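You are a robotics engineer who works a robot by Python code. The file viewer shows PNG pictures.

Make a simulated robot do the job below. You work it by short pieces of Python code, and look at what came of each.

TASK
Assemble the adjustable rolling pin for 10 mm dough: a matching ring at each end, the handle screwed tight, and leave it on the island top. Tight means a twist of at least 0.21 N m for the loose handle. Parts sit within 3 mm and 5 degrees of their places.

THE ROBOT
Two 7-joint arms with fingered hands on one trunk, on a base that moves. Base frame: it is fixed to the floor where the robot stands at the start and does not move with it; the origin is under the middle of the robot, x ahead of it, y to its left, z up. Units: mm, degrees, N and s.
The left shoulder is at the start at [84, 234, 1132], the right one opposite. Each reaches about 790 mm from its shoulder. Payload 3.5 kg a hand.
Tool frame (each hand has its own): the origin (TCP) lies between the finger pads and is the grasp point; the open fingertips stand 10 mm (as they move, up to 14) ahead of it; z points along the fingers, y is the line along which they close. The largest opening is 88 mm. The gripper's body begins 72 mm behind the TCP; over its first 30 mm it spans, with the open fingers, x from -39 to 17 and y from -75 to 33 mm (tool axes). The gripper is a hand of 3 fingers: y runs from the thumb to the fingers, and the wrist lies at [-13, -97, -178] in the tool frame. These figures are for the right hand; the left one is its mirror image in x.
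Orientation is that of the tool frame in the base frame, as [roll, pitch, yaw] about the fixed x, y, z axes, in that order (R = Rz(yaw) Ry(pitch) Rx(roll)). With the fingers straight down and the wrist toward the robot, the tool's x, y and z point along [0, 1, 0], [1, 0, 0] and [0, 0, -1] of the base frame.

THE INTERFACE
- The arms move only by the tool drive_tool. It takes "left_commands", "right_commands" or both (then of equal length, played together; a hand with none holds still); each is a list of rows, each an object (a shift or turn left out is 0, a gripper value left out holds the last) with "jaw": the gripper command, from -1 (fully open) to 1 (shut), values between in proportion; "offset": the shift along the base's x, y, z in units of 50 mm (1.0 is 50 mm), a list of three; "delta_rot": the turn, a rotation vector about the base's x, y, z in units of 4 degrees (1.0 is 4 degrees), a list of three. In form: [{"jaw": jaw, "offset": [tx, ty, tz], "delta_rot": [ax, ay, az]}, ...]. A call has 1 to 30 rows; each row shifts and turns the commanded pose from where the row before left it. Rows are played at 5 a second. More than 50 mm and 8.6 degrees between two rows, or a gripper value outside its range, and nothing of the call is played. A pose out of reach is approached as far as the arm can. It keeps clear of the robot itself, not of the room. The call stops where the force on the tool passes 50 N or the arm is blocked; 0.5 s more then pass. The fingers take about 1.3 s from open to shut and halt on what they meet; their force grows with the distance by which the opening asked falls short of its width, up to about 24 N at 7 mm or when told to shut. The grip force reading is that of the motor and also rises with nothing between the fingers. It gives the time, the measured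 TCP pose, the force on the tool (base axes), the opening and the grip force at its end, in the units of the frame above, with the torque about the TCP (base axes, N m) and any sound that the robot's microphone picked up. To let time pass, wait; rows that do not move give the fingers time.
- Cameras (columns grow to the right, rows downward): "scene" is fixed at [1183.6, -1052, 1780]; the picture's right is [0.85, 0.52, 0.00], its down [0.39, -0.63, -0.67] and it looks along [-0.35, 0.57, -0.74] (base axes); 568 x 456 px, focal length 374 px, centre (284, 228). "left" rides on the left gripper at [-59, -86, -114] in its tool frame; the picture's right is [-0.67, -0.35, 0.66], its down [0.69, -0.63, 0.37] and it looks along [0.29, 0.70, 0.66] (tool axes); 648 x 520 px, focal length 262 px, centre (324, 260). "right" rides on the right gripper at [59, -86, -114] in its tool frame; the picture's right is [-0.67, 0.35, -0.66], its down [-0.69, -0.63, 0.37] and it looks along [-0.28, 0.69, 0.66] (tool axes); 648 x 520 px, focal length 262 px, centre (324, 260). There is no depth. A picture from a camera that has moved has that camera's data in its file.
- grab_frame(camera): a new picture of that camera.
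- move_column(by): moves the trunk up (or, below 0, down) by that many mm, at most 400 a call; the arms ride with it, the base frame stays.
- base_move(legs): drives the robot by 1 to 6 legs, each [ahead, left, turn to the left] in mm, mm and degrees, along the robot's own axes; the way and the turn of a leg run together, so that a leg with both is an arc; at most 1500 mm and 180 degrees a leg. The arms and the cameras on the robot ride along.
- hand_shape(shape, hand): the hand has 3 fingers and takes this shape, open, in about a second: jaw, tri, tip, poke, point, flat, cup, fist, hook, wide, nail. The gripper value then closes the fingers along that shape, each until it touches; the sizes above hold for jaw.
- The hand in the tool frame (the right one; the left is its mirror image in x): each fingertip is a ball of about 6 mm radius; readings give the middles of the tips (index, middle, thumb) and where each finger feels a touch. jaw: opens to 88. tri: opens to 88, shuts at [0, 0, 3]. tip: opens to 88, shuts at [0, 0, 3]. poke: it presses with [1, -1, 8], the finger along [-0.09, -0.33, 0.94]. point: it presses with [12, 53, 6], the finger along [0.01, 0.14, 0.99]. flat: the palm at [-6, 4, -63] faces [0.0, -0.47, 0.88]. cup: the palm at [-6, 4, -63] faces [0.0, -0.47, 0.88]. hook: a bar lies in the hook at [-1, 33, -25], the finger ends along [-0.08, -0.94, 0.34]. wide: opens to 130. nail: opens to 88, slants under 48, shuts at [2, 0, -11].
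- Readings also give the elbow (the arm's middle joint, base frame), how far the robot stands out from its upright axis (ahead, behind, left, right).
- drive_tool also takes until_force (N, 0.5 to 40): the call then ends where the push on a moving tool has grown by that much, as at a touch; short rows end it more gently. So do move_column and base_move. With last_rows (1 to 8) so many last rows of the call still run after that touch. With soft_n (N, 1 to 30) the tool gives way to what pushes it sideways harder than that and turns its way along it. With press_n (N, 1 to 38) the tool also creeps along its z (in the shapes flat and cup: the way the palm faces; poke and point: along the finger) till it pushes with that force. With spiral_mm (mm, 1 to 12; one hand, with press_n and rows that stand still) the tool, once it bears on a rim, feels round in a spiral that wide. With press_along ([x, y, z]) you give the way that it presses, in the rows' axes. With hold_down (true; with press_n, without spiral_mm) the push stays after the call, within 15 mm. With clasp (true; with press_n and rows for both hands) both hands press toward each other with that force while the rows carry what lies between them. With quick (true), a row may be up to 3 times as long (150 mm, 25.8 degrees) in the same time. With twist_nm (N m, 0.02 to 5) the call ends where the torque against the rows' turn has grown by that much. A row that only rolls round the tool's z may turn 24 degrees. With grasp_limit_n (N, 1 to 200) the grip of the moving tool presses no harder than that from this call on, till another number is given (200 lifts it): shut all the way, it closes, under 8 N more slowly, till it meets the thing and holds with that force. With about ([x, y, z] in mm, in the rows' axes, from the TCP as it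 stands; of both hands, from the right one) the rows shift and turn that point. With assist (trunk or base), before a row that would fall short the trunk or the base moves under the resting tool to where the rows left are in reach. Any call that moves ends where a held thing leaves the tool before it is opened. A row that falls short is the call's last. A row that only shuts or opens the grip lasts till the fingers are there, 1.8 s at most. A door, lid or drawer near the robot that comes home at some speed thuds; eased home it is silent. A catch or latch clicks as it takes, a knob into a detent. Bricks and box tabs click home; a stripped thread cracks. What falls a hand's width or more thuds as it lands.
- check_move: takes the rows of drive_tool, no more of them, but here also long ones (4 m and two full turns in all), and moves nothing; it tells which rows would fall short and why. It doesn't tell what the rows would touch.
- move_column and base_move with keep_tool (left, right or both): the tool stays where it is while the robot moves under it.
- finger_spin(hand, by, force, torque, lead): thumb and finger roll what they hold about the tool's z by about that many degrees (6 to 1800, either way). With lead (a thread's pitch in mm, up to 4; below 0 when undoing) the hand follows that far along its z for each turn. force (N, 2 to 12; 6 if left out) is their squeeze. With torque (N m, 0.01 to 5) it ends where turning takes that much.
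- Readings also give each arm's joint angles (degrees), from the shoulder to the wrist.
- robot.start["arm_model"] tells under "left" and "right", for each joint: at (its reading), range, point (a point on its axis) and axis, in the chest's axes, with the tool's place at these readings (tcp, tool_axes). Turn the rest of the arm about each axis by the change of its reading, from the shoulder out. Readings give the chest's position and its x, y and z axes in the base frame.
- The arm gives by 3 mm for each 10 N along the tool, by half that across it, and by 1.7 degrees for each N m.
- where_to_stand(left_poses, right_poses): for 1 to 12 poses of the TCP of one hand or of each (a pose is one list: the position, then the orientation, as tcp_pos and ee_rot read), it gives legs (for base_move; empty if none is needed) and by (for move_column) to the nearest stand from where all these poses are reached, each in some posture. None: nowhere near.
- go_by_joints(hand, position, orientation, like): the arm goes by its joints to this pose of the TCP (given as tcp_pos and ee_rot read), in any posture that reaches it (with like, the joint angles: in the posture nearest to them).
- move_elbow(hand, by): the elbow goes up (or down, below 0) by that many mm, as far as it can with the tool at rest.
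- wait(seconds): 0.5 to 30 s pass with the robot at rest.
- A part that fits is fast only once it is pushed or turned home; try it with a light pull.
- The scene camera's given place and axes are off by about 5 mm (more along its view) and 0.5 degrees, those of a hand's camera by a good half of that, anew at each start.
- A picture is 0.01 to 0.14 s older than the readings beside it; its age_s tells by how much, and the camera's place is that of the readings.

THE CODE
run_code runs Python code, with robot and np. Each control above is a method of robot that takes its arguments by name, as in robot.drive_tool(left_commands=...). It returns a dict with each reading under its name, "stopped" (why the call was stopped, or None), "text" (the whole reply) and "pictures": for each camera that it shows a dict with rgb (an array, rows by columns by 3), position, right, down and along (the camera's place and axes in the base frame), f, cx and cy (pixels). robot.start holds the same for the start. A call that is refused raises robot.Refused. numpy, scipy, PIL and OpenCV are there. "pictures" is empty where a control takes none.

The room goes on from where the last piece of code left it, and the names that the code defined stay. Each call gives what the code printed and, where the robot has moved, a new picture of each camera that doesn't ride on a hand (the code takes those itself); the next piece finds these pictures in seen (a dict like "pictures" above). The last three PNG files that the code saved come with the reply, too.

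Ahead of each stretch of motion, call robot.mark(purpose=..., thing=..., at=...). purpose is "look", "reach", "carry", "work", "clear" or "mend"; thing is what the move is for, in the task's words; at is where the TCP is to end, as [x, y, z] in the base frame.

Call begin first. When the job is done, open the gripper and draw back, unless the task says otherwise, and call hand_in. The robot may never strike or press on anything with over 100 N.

Request:
begin()

```text
The code runs in /workdir/runs/start0.
t: 0.0
left_tcp_pos: [497.4, 259.5, 1155.5]
left_ee_rot: [-180.0, 0.1, 90.1]
left_wrist_force: [0.2, 0.0, -0.2]
left_wrist_torque: [0.02, -0.02, 0.0]
left_gripper_width: 87.6
left_gripper_force: 0.1
left_shape: jaw
left_fingertips: [[-5.1, 49.2, 2.5], [9.0, 50.3, 3.1], [0.1, -50.6, 0.4]]
left_joint angles: [92.5, 82.3, -43.8, 112.3, 120.8, -112.6, 89.1]
left_elbow: [245.4, 478.3, 1210.0]
right_tcp_pos: [429.9, -118.0, 1230.6]
right_ee_rot: [-179.9, 0.0, 90.0]
right_wrist_force: [0.3, 0.4, 0.5]
right_wrist_torque: [0.0, -0.03, -0.04]
right_gripper_width: 87.5
right_gripper_force: 0.1
right_shape: jaw
right_fingertips: [[5.3, 48.9, 1.6], [-9.0, 50.5, 2.5], [0.0, -50.1, 1.1]]
right_joint angles: [133.2, 69.1, -71.5, 111.9, -120.2, 115.9, -145.1]
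right_elbow: [259.8, -395.1, 1323.8]
trunk travel left (down, up): [-200.0, 255.0]
robot x, y, heading: [-0.4, 1.1, 0.0]
stands out: [562.0, 230.0, 548.0, 457.0]
chest position: [26.0, 0.5, 1121.7]
chest axes: [[0.9848, -0.0001, -0.1739], [0.0, 1.0, -0.0005], [0.1739, 0.0005, 0.9848]]
at 0 s; pictures: scene
```

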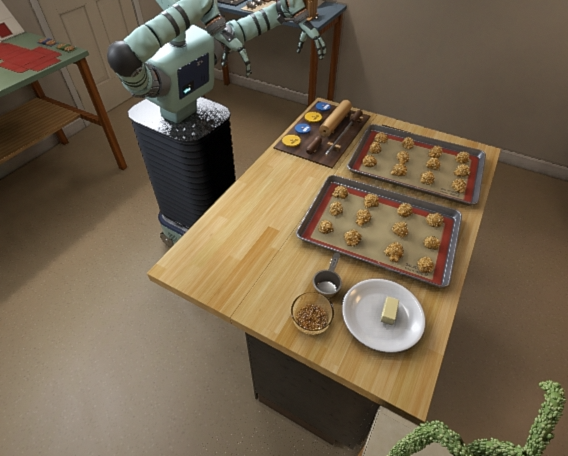

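```python
from PIL import Image
import numpy as np, json
print(robot.start.keys())
print(robot.start['arm_model'])
P={}
for c in ['scene','left','right']:
    r=robot.grab_frame(camera=c)
    p=r['pictures'][c]; P[c]=p
    print(c,{k:v for k,v in p.items() if k!='rgb'})
im=Image.fromarray(P['scene']['rgb'])
im.crop((260,85,390,185)).resize((1170,900),Image.LANCZOS).save('s.png')
Image.fromarray(P['left']['rgb']).resize((1296,1040),Image.LANCZOS).save('l.png')
Image.fromarray(P['right']['rgb']).resize((1296,1040),Image.LANCZOS).save('r.png')
```

```text
dict_keys(['stopped', 'text', 't', 'left_tcp_pos', 'left_ee_rot', 'left_wrist_force', 'left_wrist_torque', 'left_gripper_width', 'left_gripper_force', 'left_shape', 'left_fingertips', 'left_joint angles', 'left_elbow', 'right_tcp_pos', 'right_ee_rot', 'right_wrist_force', 'right_wrist_torque', 'right_gripper_width', 'right_gripper_force', 'right_shape', 'right_fingertips', 'right_joint angles', 'right_elbow', 'trunk travel left (down, up)', 'robot x, y, heading', 'stands out', 'chest position', 'chest axes', 'pictures', 'arm_model'])
{'left': {'at': [92.54, 82.29, -43.79, 112.3, 120.79, -112.6, 89.08], 'range': [[-66.0, 170.0], [-23.0, 147.0], [-147.0, 147.0], [2.0, 144.0], [-164.0, 164.0], [-164.0, 164.0], [-172.0, 172.0]], 'point': [[36.3, 172.5, 0.8], [56.1, 233.7, 20.8], [94.0, 311.5, 46.8], [199.6, 478.5, 125.6], [253.0, 423.8, 183.7], [328.7, 270.4, 276.0], [369.0, 270.4, 238.5]], 'axis': [[0.001, -0.9552, -0.296], [-0.0473, -0.2957, 0.9541], [-0.4196, -0.8609, -0.2876], [0.6871, -0.0942, -0.7204], [-0.3895, 0.7892, -0.4747], [-0.9556, -0.0149, -0.2942], [-0.7329, -0.0006, 0.6804]], 'slides': [False, False, False, False, False, False, False], 'tcp': [455.3, 257.8, 117.9], 'tool_axes': [[-0.001, 1.0, -0.0002], [0.9844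, 0.001, 0.1758], [0.1758, 0.0, -0.9844]]}, 'right': {'at': [133.2, 69.12, -71.51, 111.93, -120.2, 115.94, -145.11], 'range': [[-66.0, 170.0], [-23.0, 147.0], [-147.0, 147.0], [2.0, 144.0], [-164.0, 164.0], [-164.0, 164.0], [-172.0, 172.0]], 'point': [[36.3, -173.6, 0.7], [50.7, -231.1, 32.7], [91.2, -287.8, 90.3], [194.9, -397.6, 240.1], [222.7, -318.6, 286.8], [248.9, -132.7, 337.5], [289.2, -132.7, 300.1]], 'axis': [[-0.0008, -0.9555, 0.295], [0.6868, -0.215, -0.6944], [0.4476, -0.6276, 0.637], [-0.833, -0.0334, 0.5523], [0.1347, 0.9559, 0.2609], [0.0285, 0.711, -0.7026], [0.7324, 0.0013, -0.6809]], 'slides': [False, False, False, False, False, False, False], 'tcp': [375.4, -119.8, 179.4], 'tool_axes': [[-0.0008, 1.0, 0.001], [0.9845, 0.0007, 0.1752], [0.1752, 0.0011, -0.9845]]}}
scene {'position': array([ 1183.6, -1052. ,  1780. ]), 'right': array([0.853 , 0.5218, 0.    ]), 'down': array([ 0.3883, -0.6347, -0.6681]), 'along': array([-0.3487,  0.57  , -0.744 ]), 'f': 374.1, 'cx': 284.0, 'cy': 228.0, 'age_s': 0.021}
left {'position': array([ 412.1,  200.8, 1268.6]), 'right': array([-0.3497, -0.67  , -0.6548]), 'down': array([-0.6299,  0.6855, -0.3651]), 'along': array([ 0.6936,  0.2848, -0.6617]), 'f': 262.3, 'cx': 324.0, 'cy': 260.0, 'age_s': 0.028}
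right {'position': array([ 345. ,  -60.2, 1345. ]), 'right': array([ 0.3502, -0.6693,  0.6552]), 'down': array([-0.63 , -0.686, -0.364]), 'along': array([ 0.6931, -0.2853, -0.662 ]), 'f': 262.3, 'cx': 324.0, 'cy': 260.0, 'age_s': 0.031}
at 0 s; pictures: s.png, l.png, r.png
```

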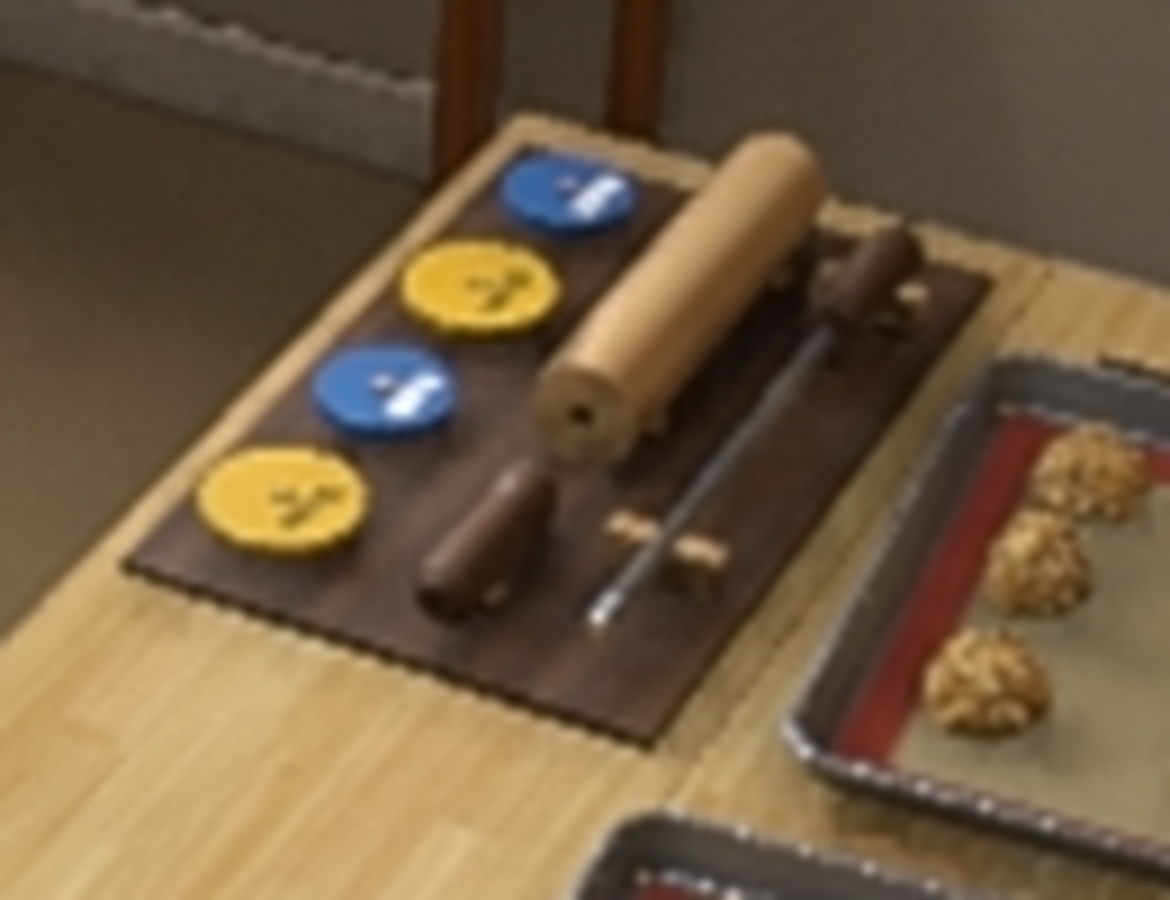

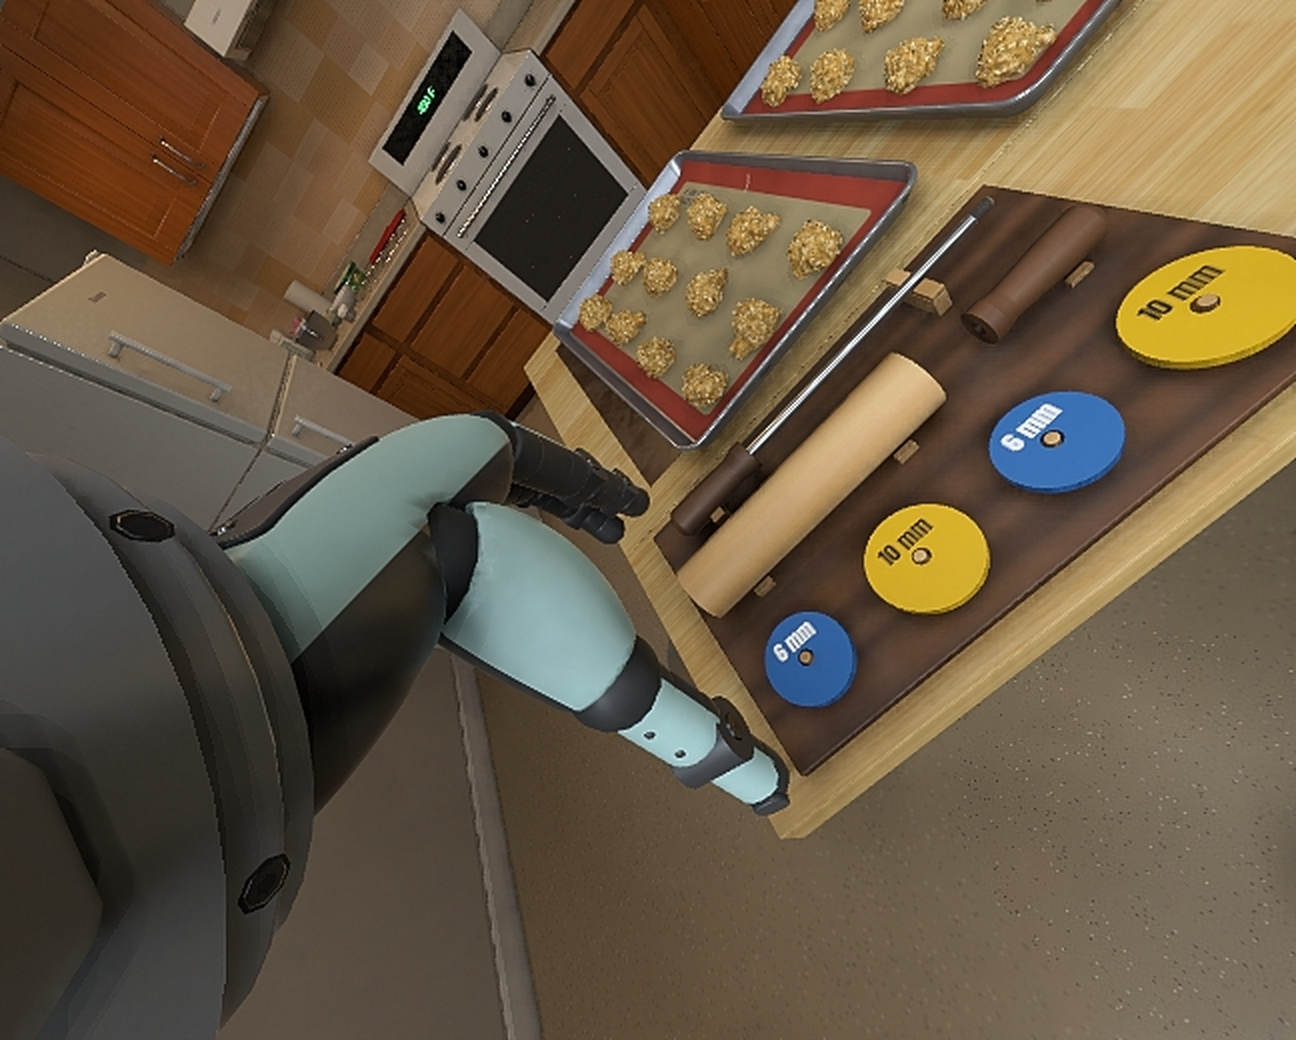

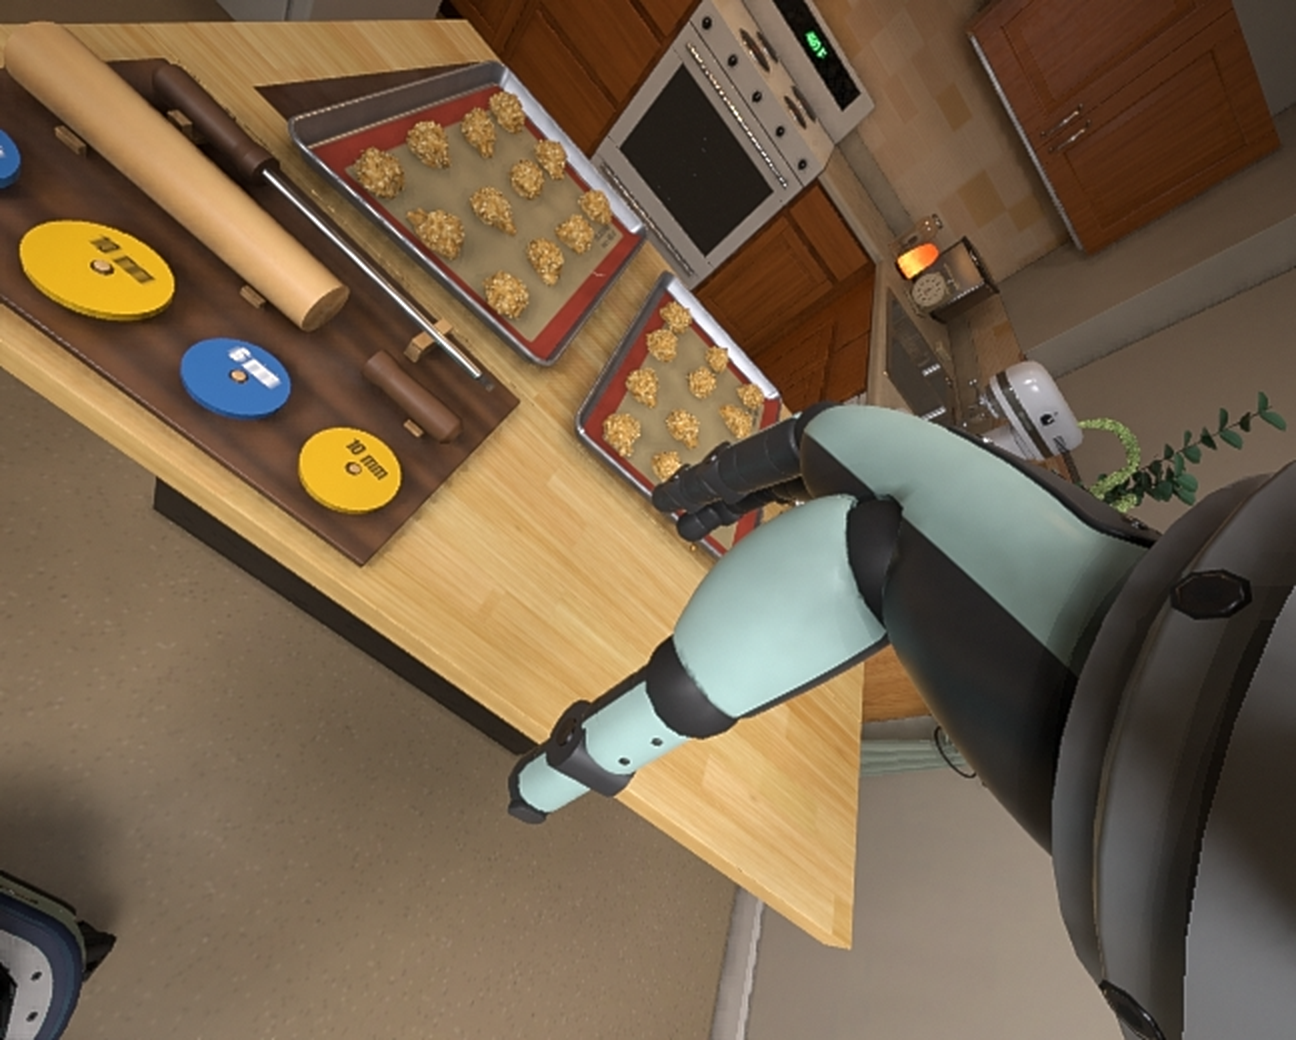

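```python
from PIL import ImageDraw
def crop(p,box,s,name,grid=10):
    im=Image.fromarray(p['rgb']).crop(box).resize(((box[2]-box[0])*s,(box[3]-box[1])*s),Image.BICUBIC)
    d=ImageDraw.Draw(im)
    if grid:
        for x in range((box[0]//grid+1)*grid,box[2],grid):
            X=(x-box[0])*s; d.line([(X,0),(X,8)],fill=(255,255,255)); d.text((X+2,8),str(x),fill=(0,255,255))
        for y in range((box[1]//grid+1)*grid,box[3],grid):
            Y=(y-box[1])*s; d.line([(0,Y),(8,Y)],fill=(255,255,255)); d.text((10,Y-4),str(y),fill=(0,255,255))
    im.save(name); return im
crop(P['left'],(430,80,648,240),6,'a.png')
crop(P['left'],(320,180,520,400),6,'b.png')
crop(P['right'],(0,0,280,290),5,'c.png')
```

```text
at 0 s; pictures: a.png, b.png, c.png
```

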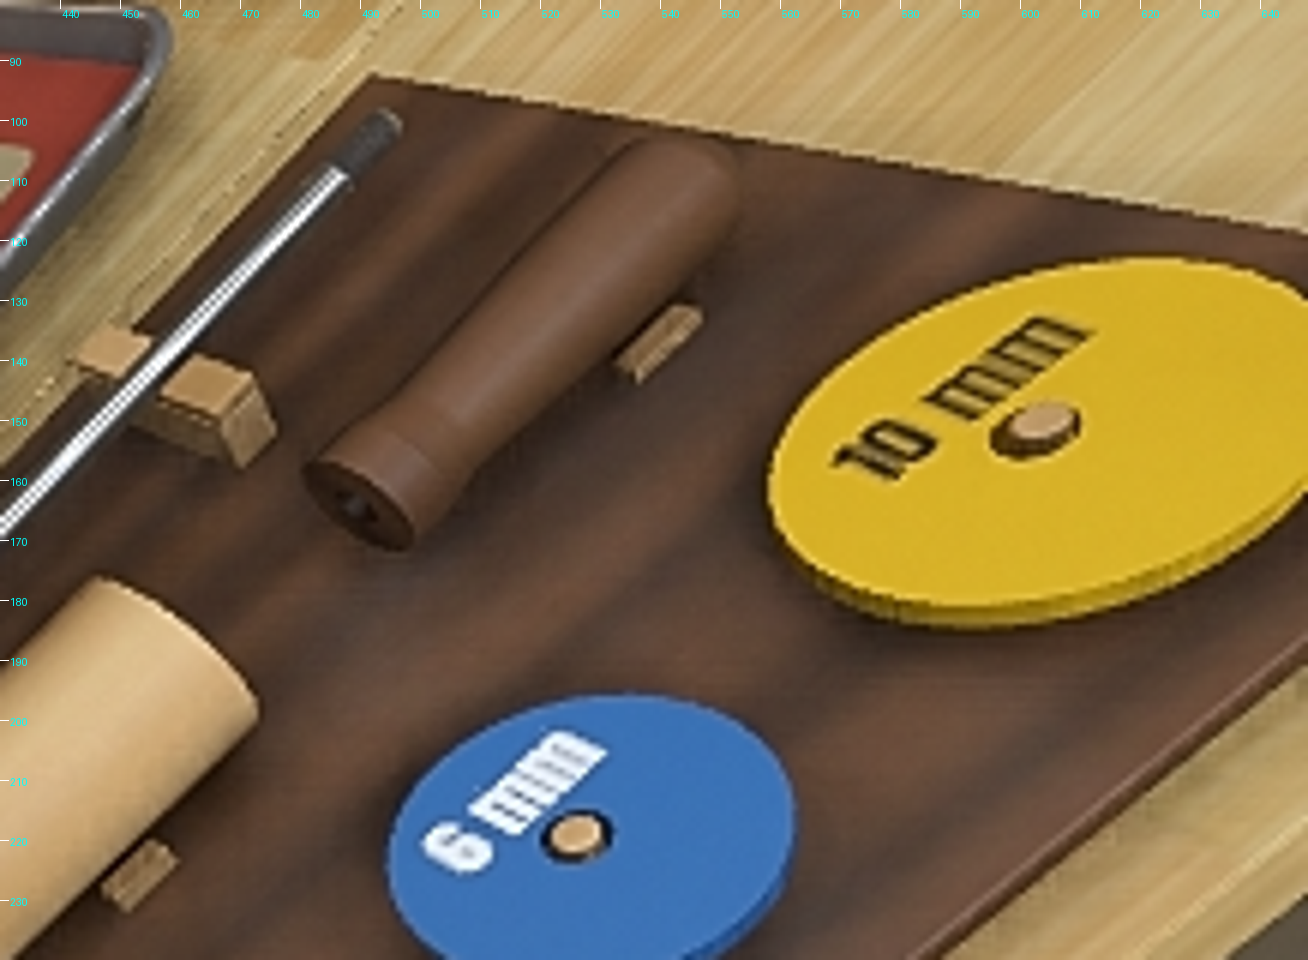

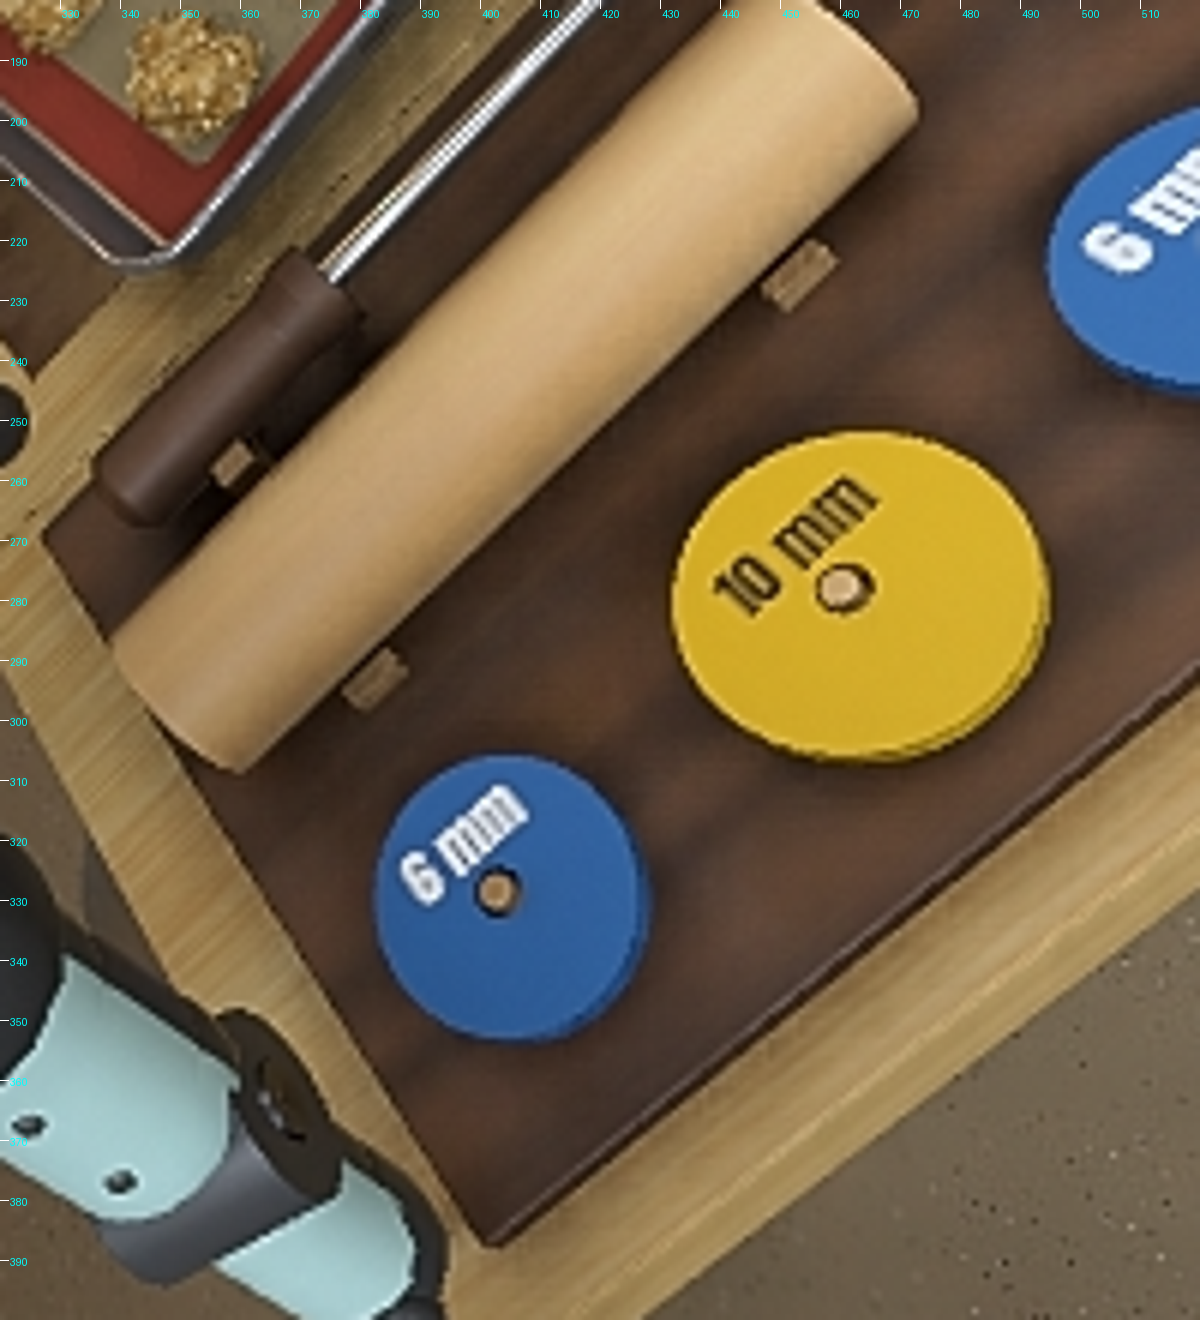

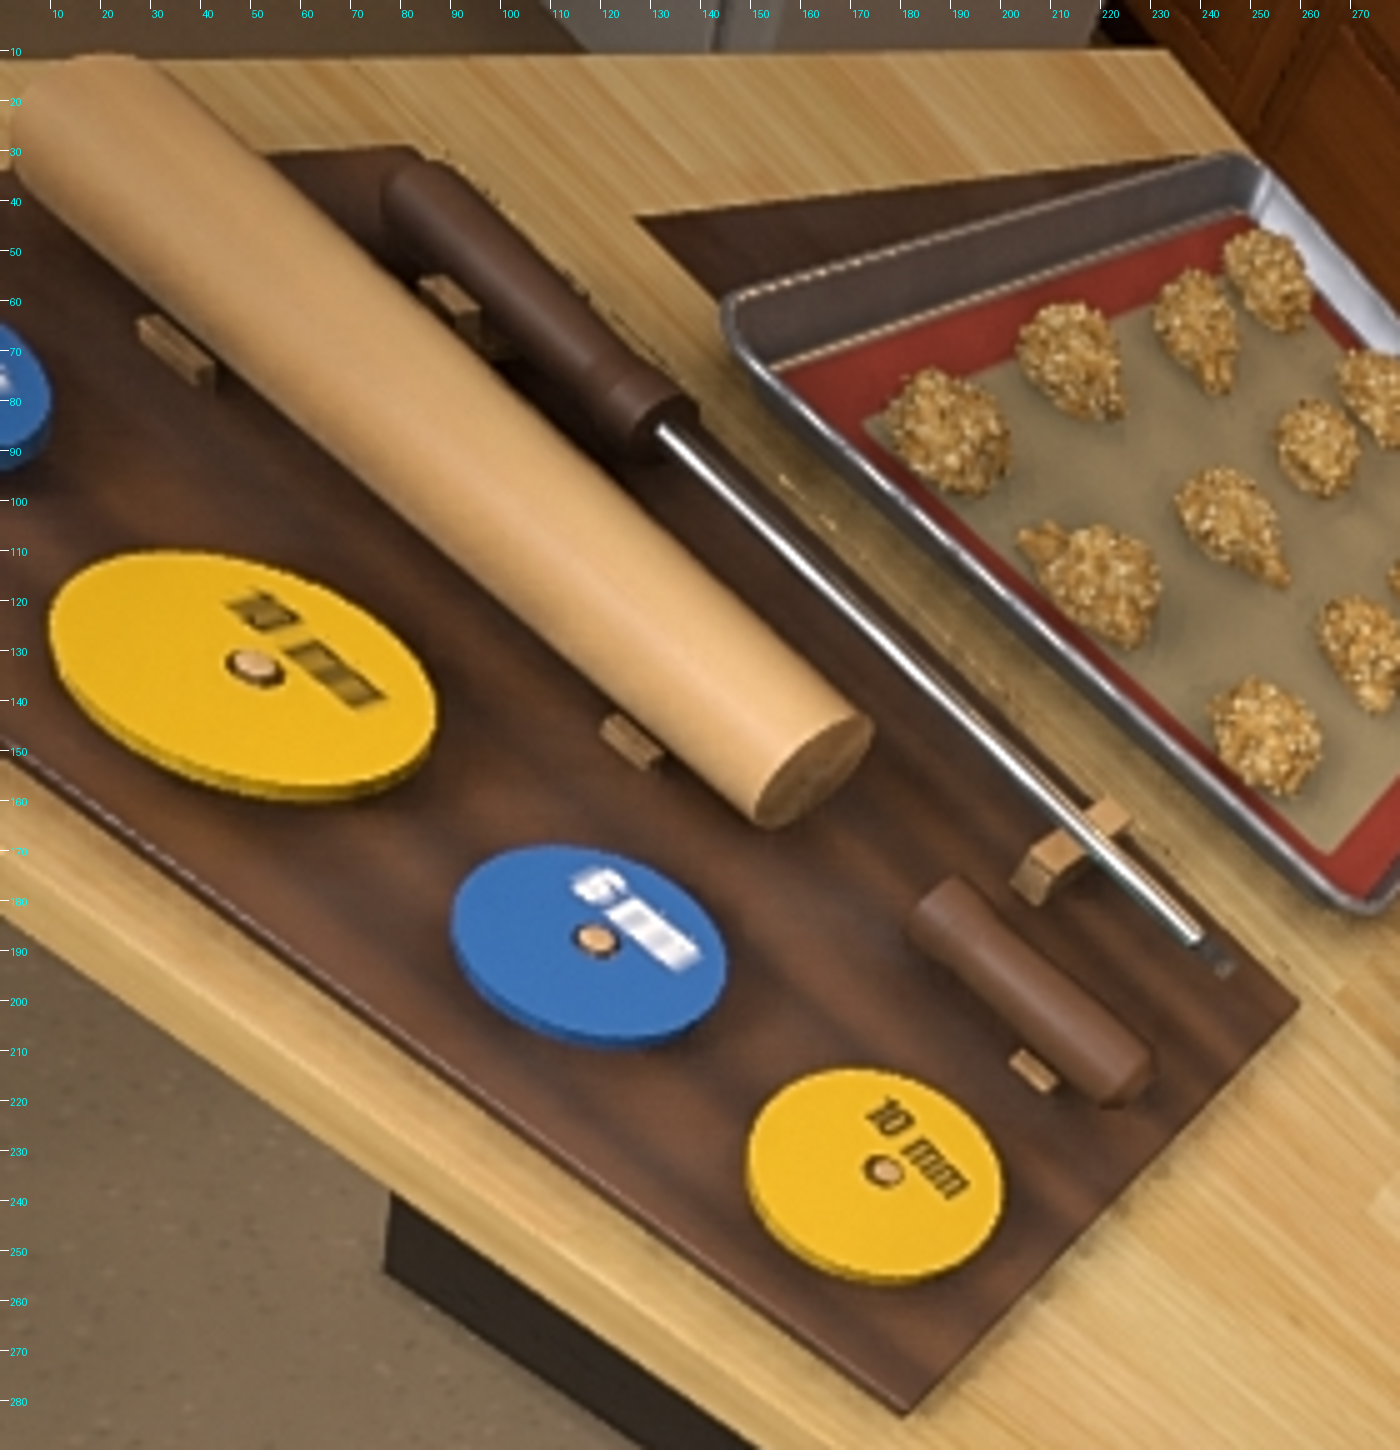

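```python
def ray(p,u,v):
    d=np.array(p['along'])+np.array(p['right'])*(u-p['cx'])/p['f']+np.array(p['down'])*(v-p['cy'])/p['f']
    return np.array(p['position'],float),d/np.linalg.norm(d)
def tri(obs):
    A=np.zeros((3,3));b=np.zeros(3);R=[]
    for p,u,v in obs:
        o,d=ray(p,u,v);M=np.eye(3)-np.outer(d,d);A+=M;b+=M@o;R.append((o,M))
    x=np.linalg.solve(A,b)
    return x,[round(float(np.linalg.norm(M@(x-o))),1) for o,M in R]
def onz(p,u,v,z):
    o,d=ray(p,u,v);return o+d*(z-o[2])/d[2]
def proj(p,X):
    X=np.atleast_2d(X)-p['position']
    z=X@p['along']
    return np.stack([p['cx']+p['f']*(X@p['right'])/z,p['cy']+p['f']*(X@p['down'])/z],-1)
np.set_printoptions(precision=1,suppress=True)
L=P['left'];R_=P['right'];S=P['scene']
a=lambda x,y:(L,430+x/6,80+y/6)
b=lambda x,y:(L,320+x/6,180+y/6)
c=lambda x,y:(R_,x/5,y/5)
s=lambda x,y:(S,260+x/9,85+y/9)
pts={'peg Y1(right)':[a(1045,421),c(886,1170)],
'peg B1':[a(577,834),c(597,938)],
'peg Y2':[b(840,587),c(256,663)],
'corner far right':[a(372,73),c(1300,1003)],
'corner far left':[b(42,540),c(412,146)],
'rod base':[b(330,275),c(657,427)],
'rod thread start':[a(340,175),c(1198,938)],
'rod tip':[a(390,120),c(1225,967)],
}
for k,o in pts.items():
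    x,e=tri(o);print(k,x,e,proj(S,x))
print(tri([a(1045,421),c(886,1170),s(285,497)]))
print(tri([a(372,73),c(1300,1003),s(651,745)]))
print(tri([c(905,1415),s(124,568)]))
print(tri([b(492,1245),s(524,146)]))
print(tri([c(815,770),s(580,414)]))
```

```text
peg Y1(right) [572.9   4.2 938.5] [1.1, 1.1] [[291.8 138.4]]
peg B1 [567.7 100.4 940.6] [1.0, 1.0] [[303.  125.5]]
peg Y2 [562.1 195.6 943.6] [1.2, 1.2] [[313.2 113.5]]
corner far right [775.4 -41.  918.3] [1.8, 1.8] [[333.3 166.3]]
corner far left [753.9 355.5 922.5] [3.3, 3.3] [[370.5 113.4]]
rod base [717.  228.8 951.2] [1.4, 1.4] [[351.  118.8]]
rod thread start [732.6   1.4 944.5] [2.5, 2.5] [[328.7 150.5]]
rod tip [732.4 -13.2 944.9] [1.9, 1.9] [[326.9 152.5]]
(array([574.7,   2.6, 933.6]), [1.1, 2.9, 2.0])
(array([776.1, -42.9, 915.6]), [0.7, 3.8, 3.8])
(array([527.8, -53.2, 912.4]), [1.4, 1.4])
(array([509.4, 344.8, 912.3]), [0.5, 0.5])
(array([661. , 111.8, 944.7]), [4.1, 4.1])
at 0 s; pictures: none, as the robot has not moved
```

```python
import cv2
from scipy.optimize import least_squares
from scipy.spatial.transform import Rotation as Rot
crop(S,(90,0,350,130),5,'a.png')
# top-down rectified views
def rect(p,z,x0=480,x1=800,y0=-80,y1=400,s=3):
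    xs=x1-(np.arange((x1-x0)*s)+.5)/s; ys=y1-(np.arange((y1-y0)*s)+.5)/s
    X,Y=np.meshgrid(xs,ys,indexing='ij')
    uv=proj(p,np.stack([X.ravel(),Y.ravel(),np.full(X.size,z)],1)).reshape(X.shape+(2,))-.5
    im=Image.fromarray(cv2.remap(p['rgb'],uv[...,0].astype('f4'),uv[...,1].astype('f4'),cv2.INTER_CUBIC))
    d=ImageDraw.Draw(im)
    for x in range((x0//20+1)*20,x1,20): d.line([(0,(x1-x)*s),(8,(x1-x)*s)],fill='white'); d.text((10,(x1-x)*s-5),str(x),fill='cyan')
    for y in range((y0//20+1)*20,y1,20): d.line([((y1-y)*s,0),((y1-y)*s,8)],fill='white'); d.text(((y1-y)*s-8,10),str(y),fill='cyan')
    return im
rect(L,945).save('b.png'); rect(R_,945).save('c.png')
```

```text
at 0 s; pictures: a.png, b.png, c.png
```

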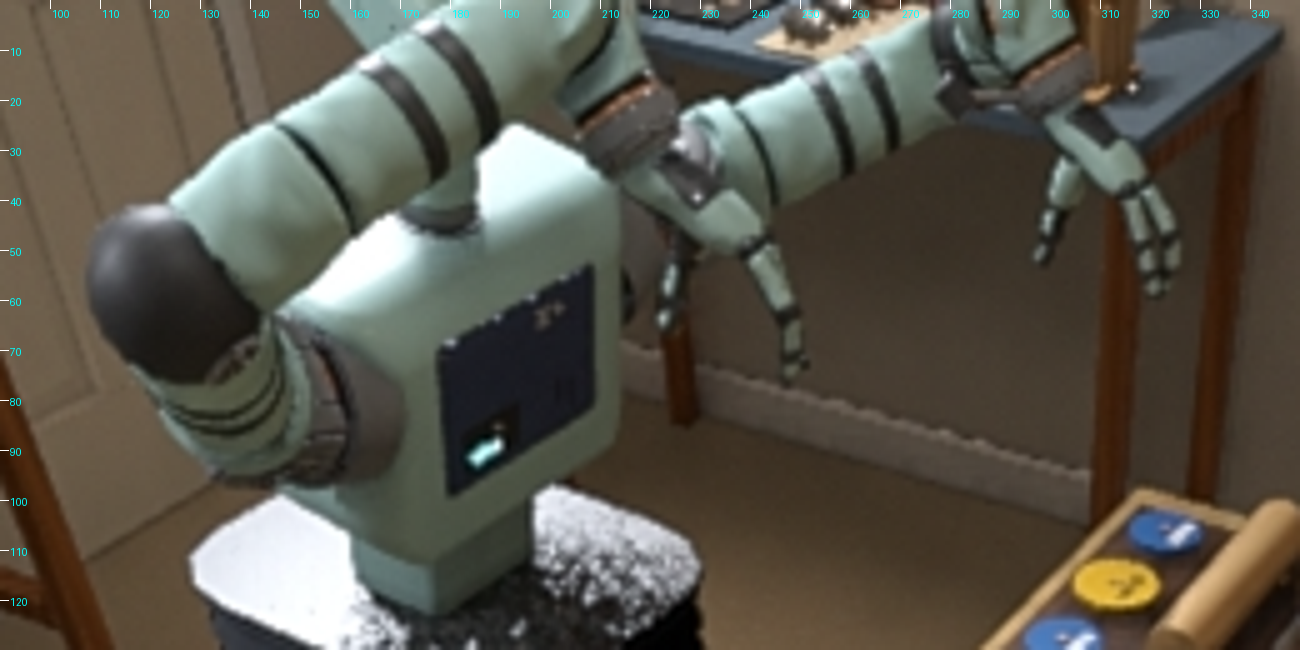

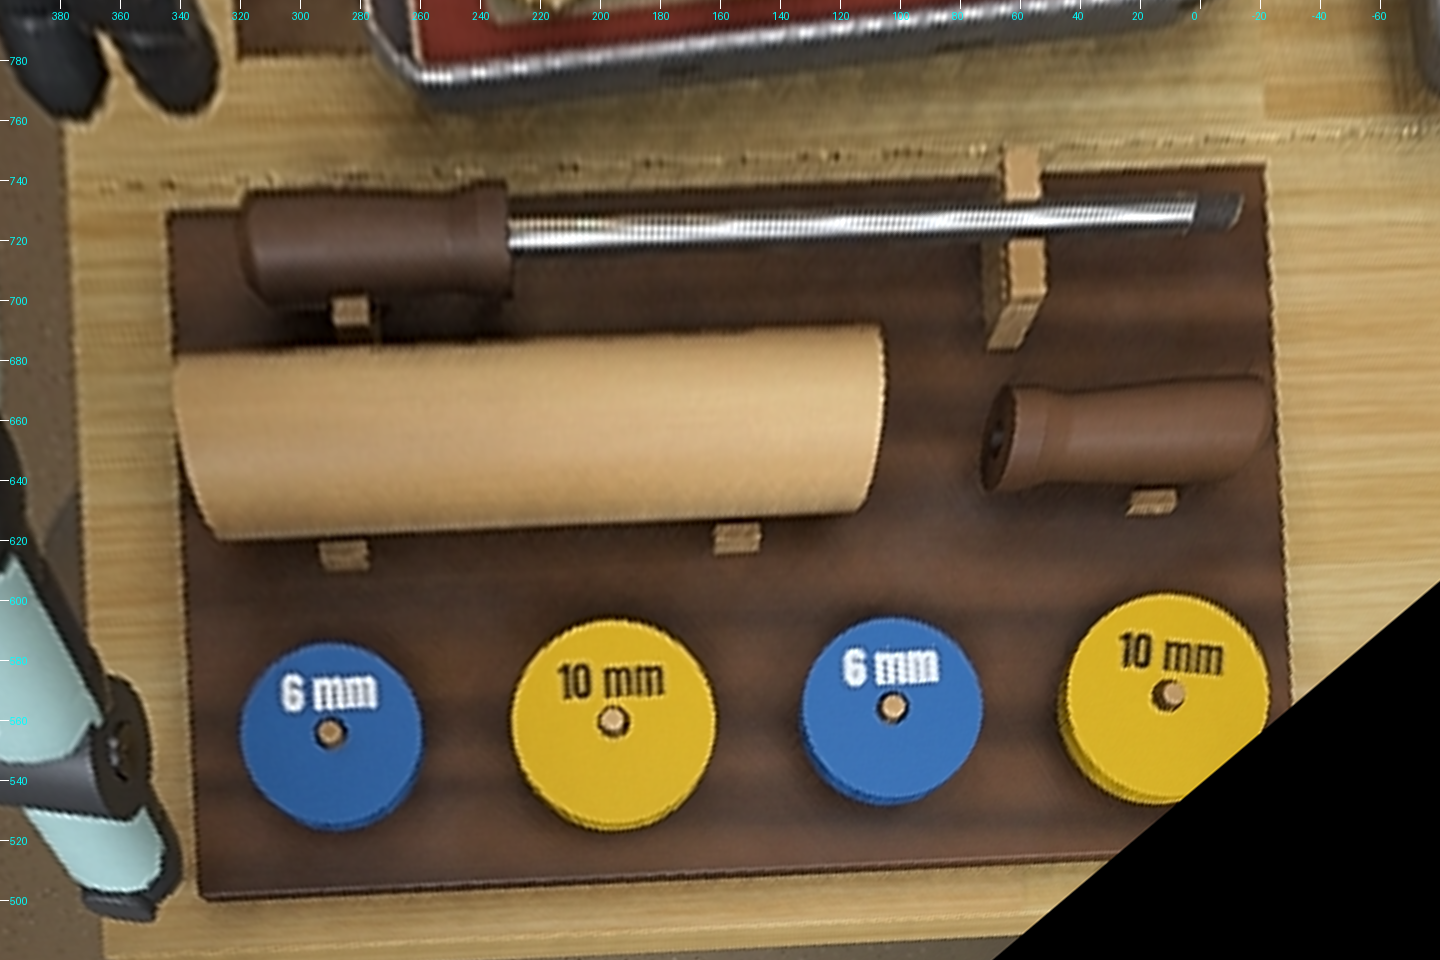

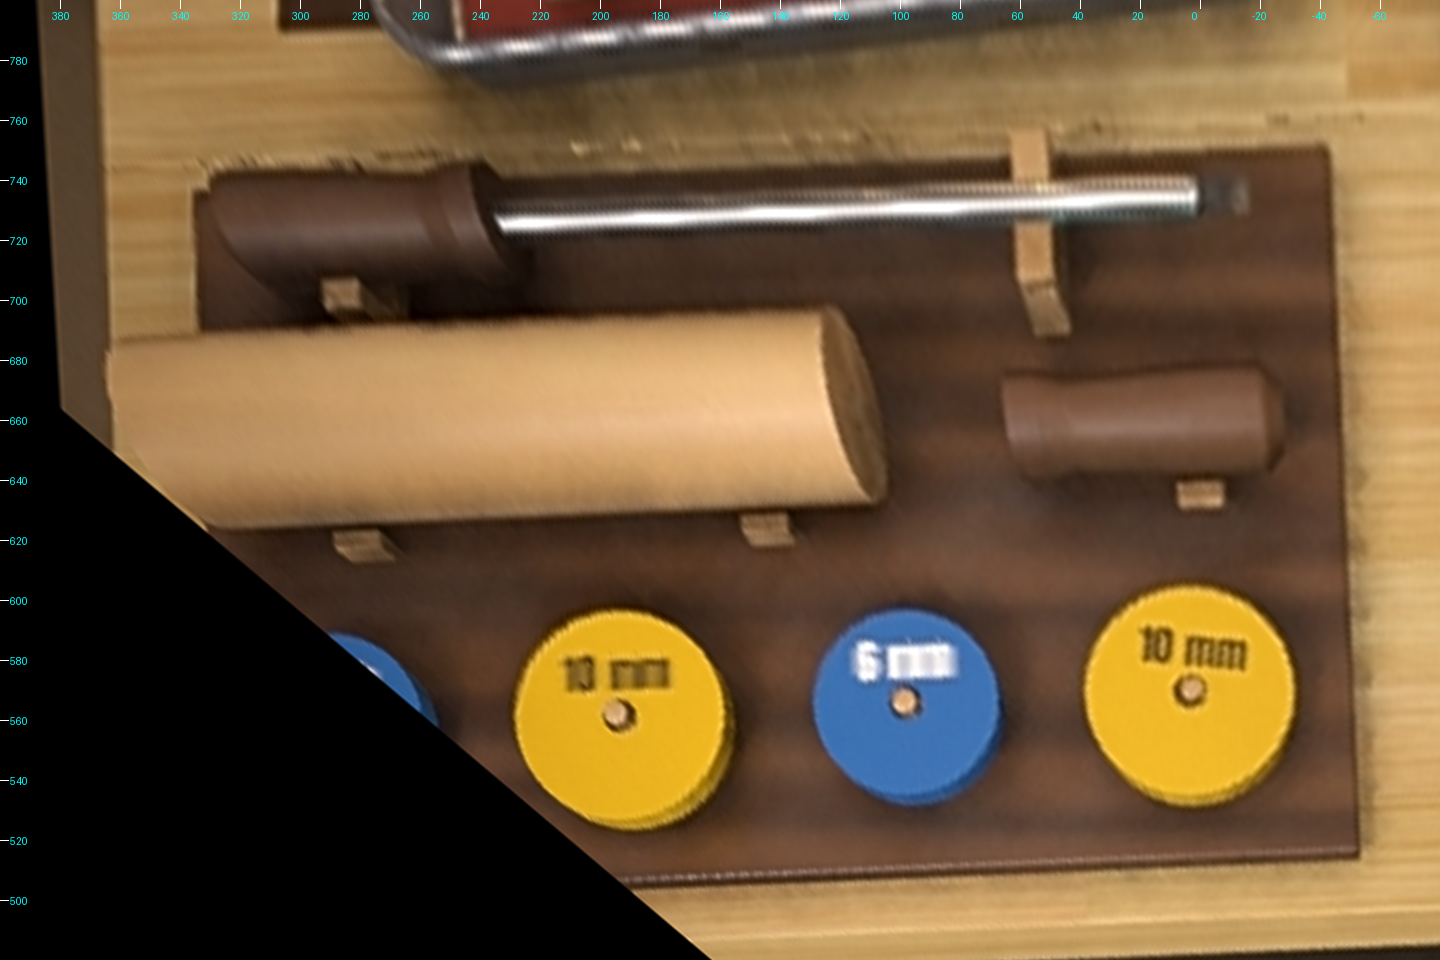

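```python
print('base nose',onz(R_,56,470,60),onz(R_,45,460,150))
print('cabinet foot',onz(R_,77,254,0),onz(R_,262,377,0), onz(S,254,395,0))
for uv in [(148,275),(425,421),(500,149),(317,97)]: print('table corner',onz(S,*uv,905))
print('table L',onz(L,395,420,905),onz(R_,425,473,905))
for z in (750,800,850,900): print(z,'skirt',[onz(S,u,v,z) for u,v in [(128,112),(175,137),(230,112),(200,97)]])
AM=robot.start['arm_model']
def Rm(e): return Rot.from_euler('xyz',e,degrees=True).as_matrix()
def eul(R): return Rot.from_matrix(R).as_euler('xyz',degrees=True)
def fk(h,q,full=False):
    m=AM[h];R=np.eye(3);t=np.zeros(3);pts=[]
    for i in range(7):
        ax=np.array(m['axis'][i]);pt=np.array(m['point'][i]);pts.append(R@pt+t)
        Ri=Rot.from_rotvec(ax/np.linalg.norm(ax)*np.radians(q[i]-m['at'][i])).as_matrix()
        t=t+R@(pt-Ri@pt);R=R@Ri
    p=R@np.array(m['tcp'])+t;Rt=R@np.array(m['tool_axes']).T
    return (p,Rt,pts) if full else (p,Rt)
C0=np.array(robot.start['chest position']);CA=np.array(robot.start['chest axes']).T
for h in ('left','right'):
    p,Rt,pts=fk(h,AM[h]['at'],True);print(h,CA@p+C0,eul(CA@Rt),[CA@x+C0 for x in pts])
print(CA)
```

```text
base nose [ 211.1 -179.5   60. ] [ 228.3 -130.6  150. ]
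cabinet foot [744.8 321.6   0. ] [ 797.3 -655.1    0. ] [ 767.3 -633.9    0. ]
table corner [ 538.9 -734.3  905. ]
table corner [1322.7 -699.   905. ]
table corner [1273.3  407.   905. ]
table corner [481.2 386.1 905. ]
table L [485.6 379.4 905. ] [ 542.4 -746.5  905. ]
750 skirt [array([-398.9,    1.7,  750. ]), array([-41.6, -38.2, 750. ]), array([ 47.3, 274.7, 750. ]), array([-181.9,  311.3,  750. ])]
800 skirt [array([-322.1,  -49.4,  800. ]), array([ 17.9, -87.4, 800. ]), array([102.5, 210.3, 800. ]), array([-115.6,  245.1,  800. ])]
850 skirt [array([-245.3, -100.6,  850. ]), array([  77.3, -136.6,  850. ]), array([157.6, 145.9, 850. ]), array([-49.4, 178.9, 850. ])]
900 skirt [array([-168.4, -151.7,  900. ]), array([ 136.8, -185.8,  900. ]), array([212.8,  81.5, 900. ]), array([ 16.9, 112.8, 900. ])]
left [ 494.9  258.3 1158.5] [179.9   0.   90.1] [array([  61.9,  173. , 1116.1]), array([  84.9,  234.2, 1132.3]), array([ 126.7,  312. , 1151.3]), array([ 244.4,  479. , 1210.4]), array([ 307.1,  424.4, 1258.4]), array([ 397.7,  271. , 1336.2]), array([ 430.9,  271. , 1292.3])]
right [ 426.9 -119.2 1233.2] [179.9  -0.   90. ] [array([  61.9, -173.1, 1116.2]), array([  81.6, -230.6, 1145.2]), array([ 131.5, -287.3, 1194.9]), array([ 259.7, -397. , 1324.5]), array([ 295.2, -318. , 1365.6]), array([ 329.8, -132.1, 1410.9]), array([ 363. , -132.1, 1367. ])]
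[[ 1.   0.   0.2]
 [-0.   1.   0. ]
 [-0.2 -0.   1. ]]
at 0 s; pictures: none, as the robot has not moved
```

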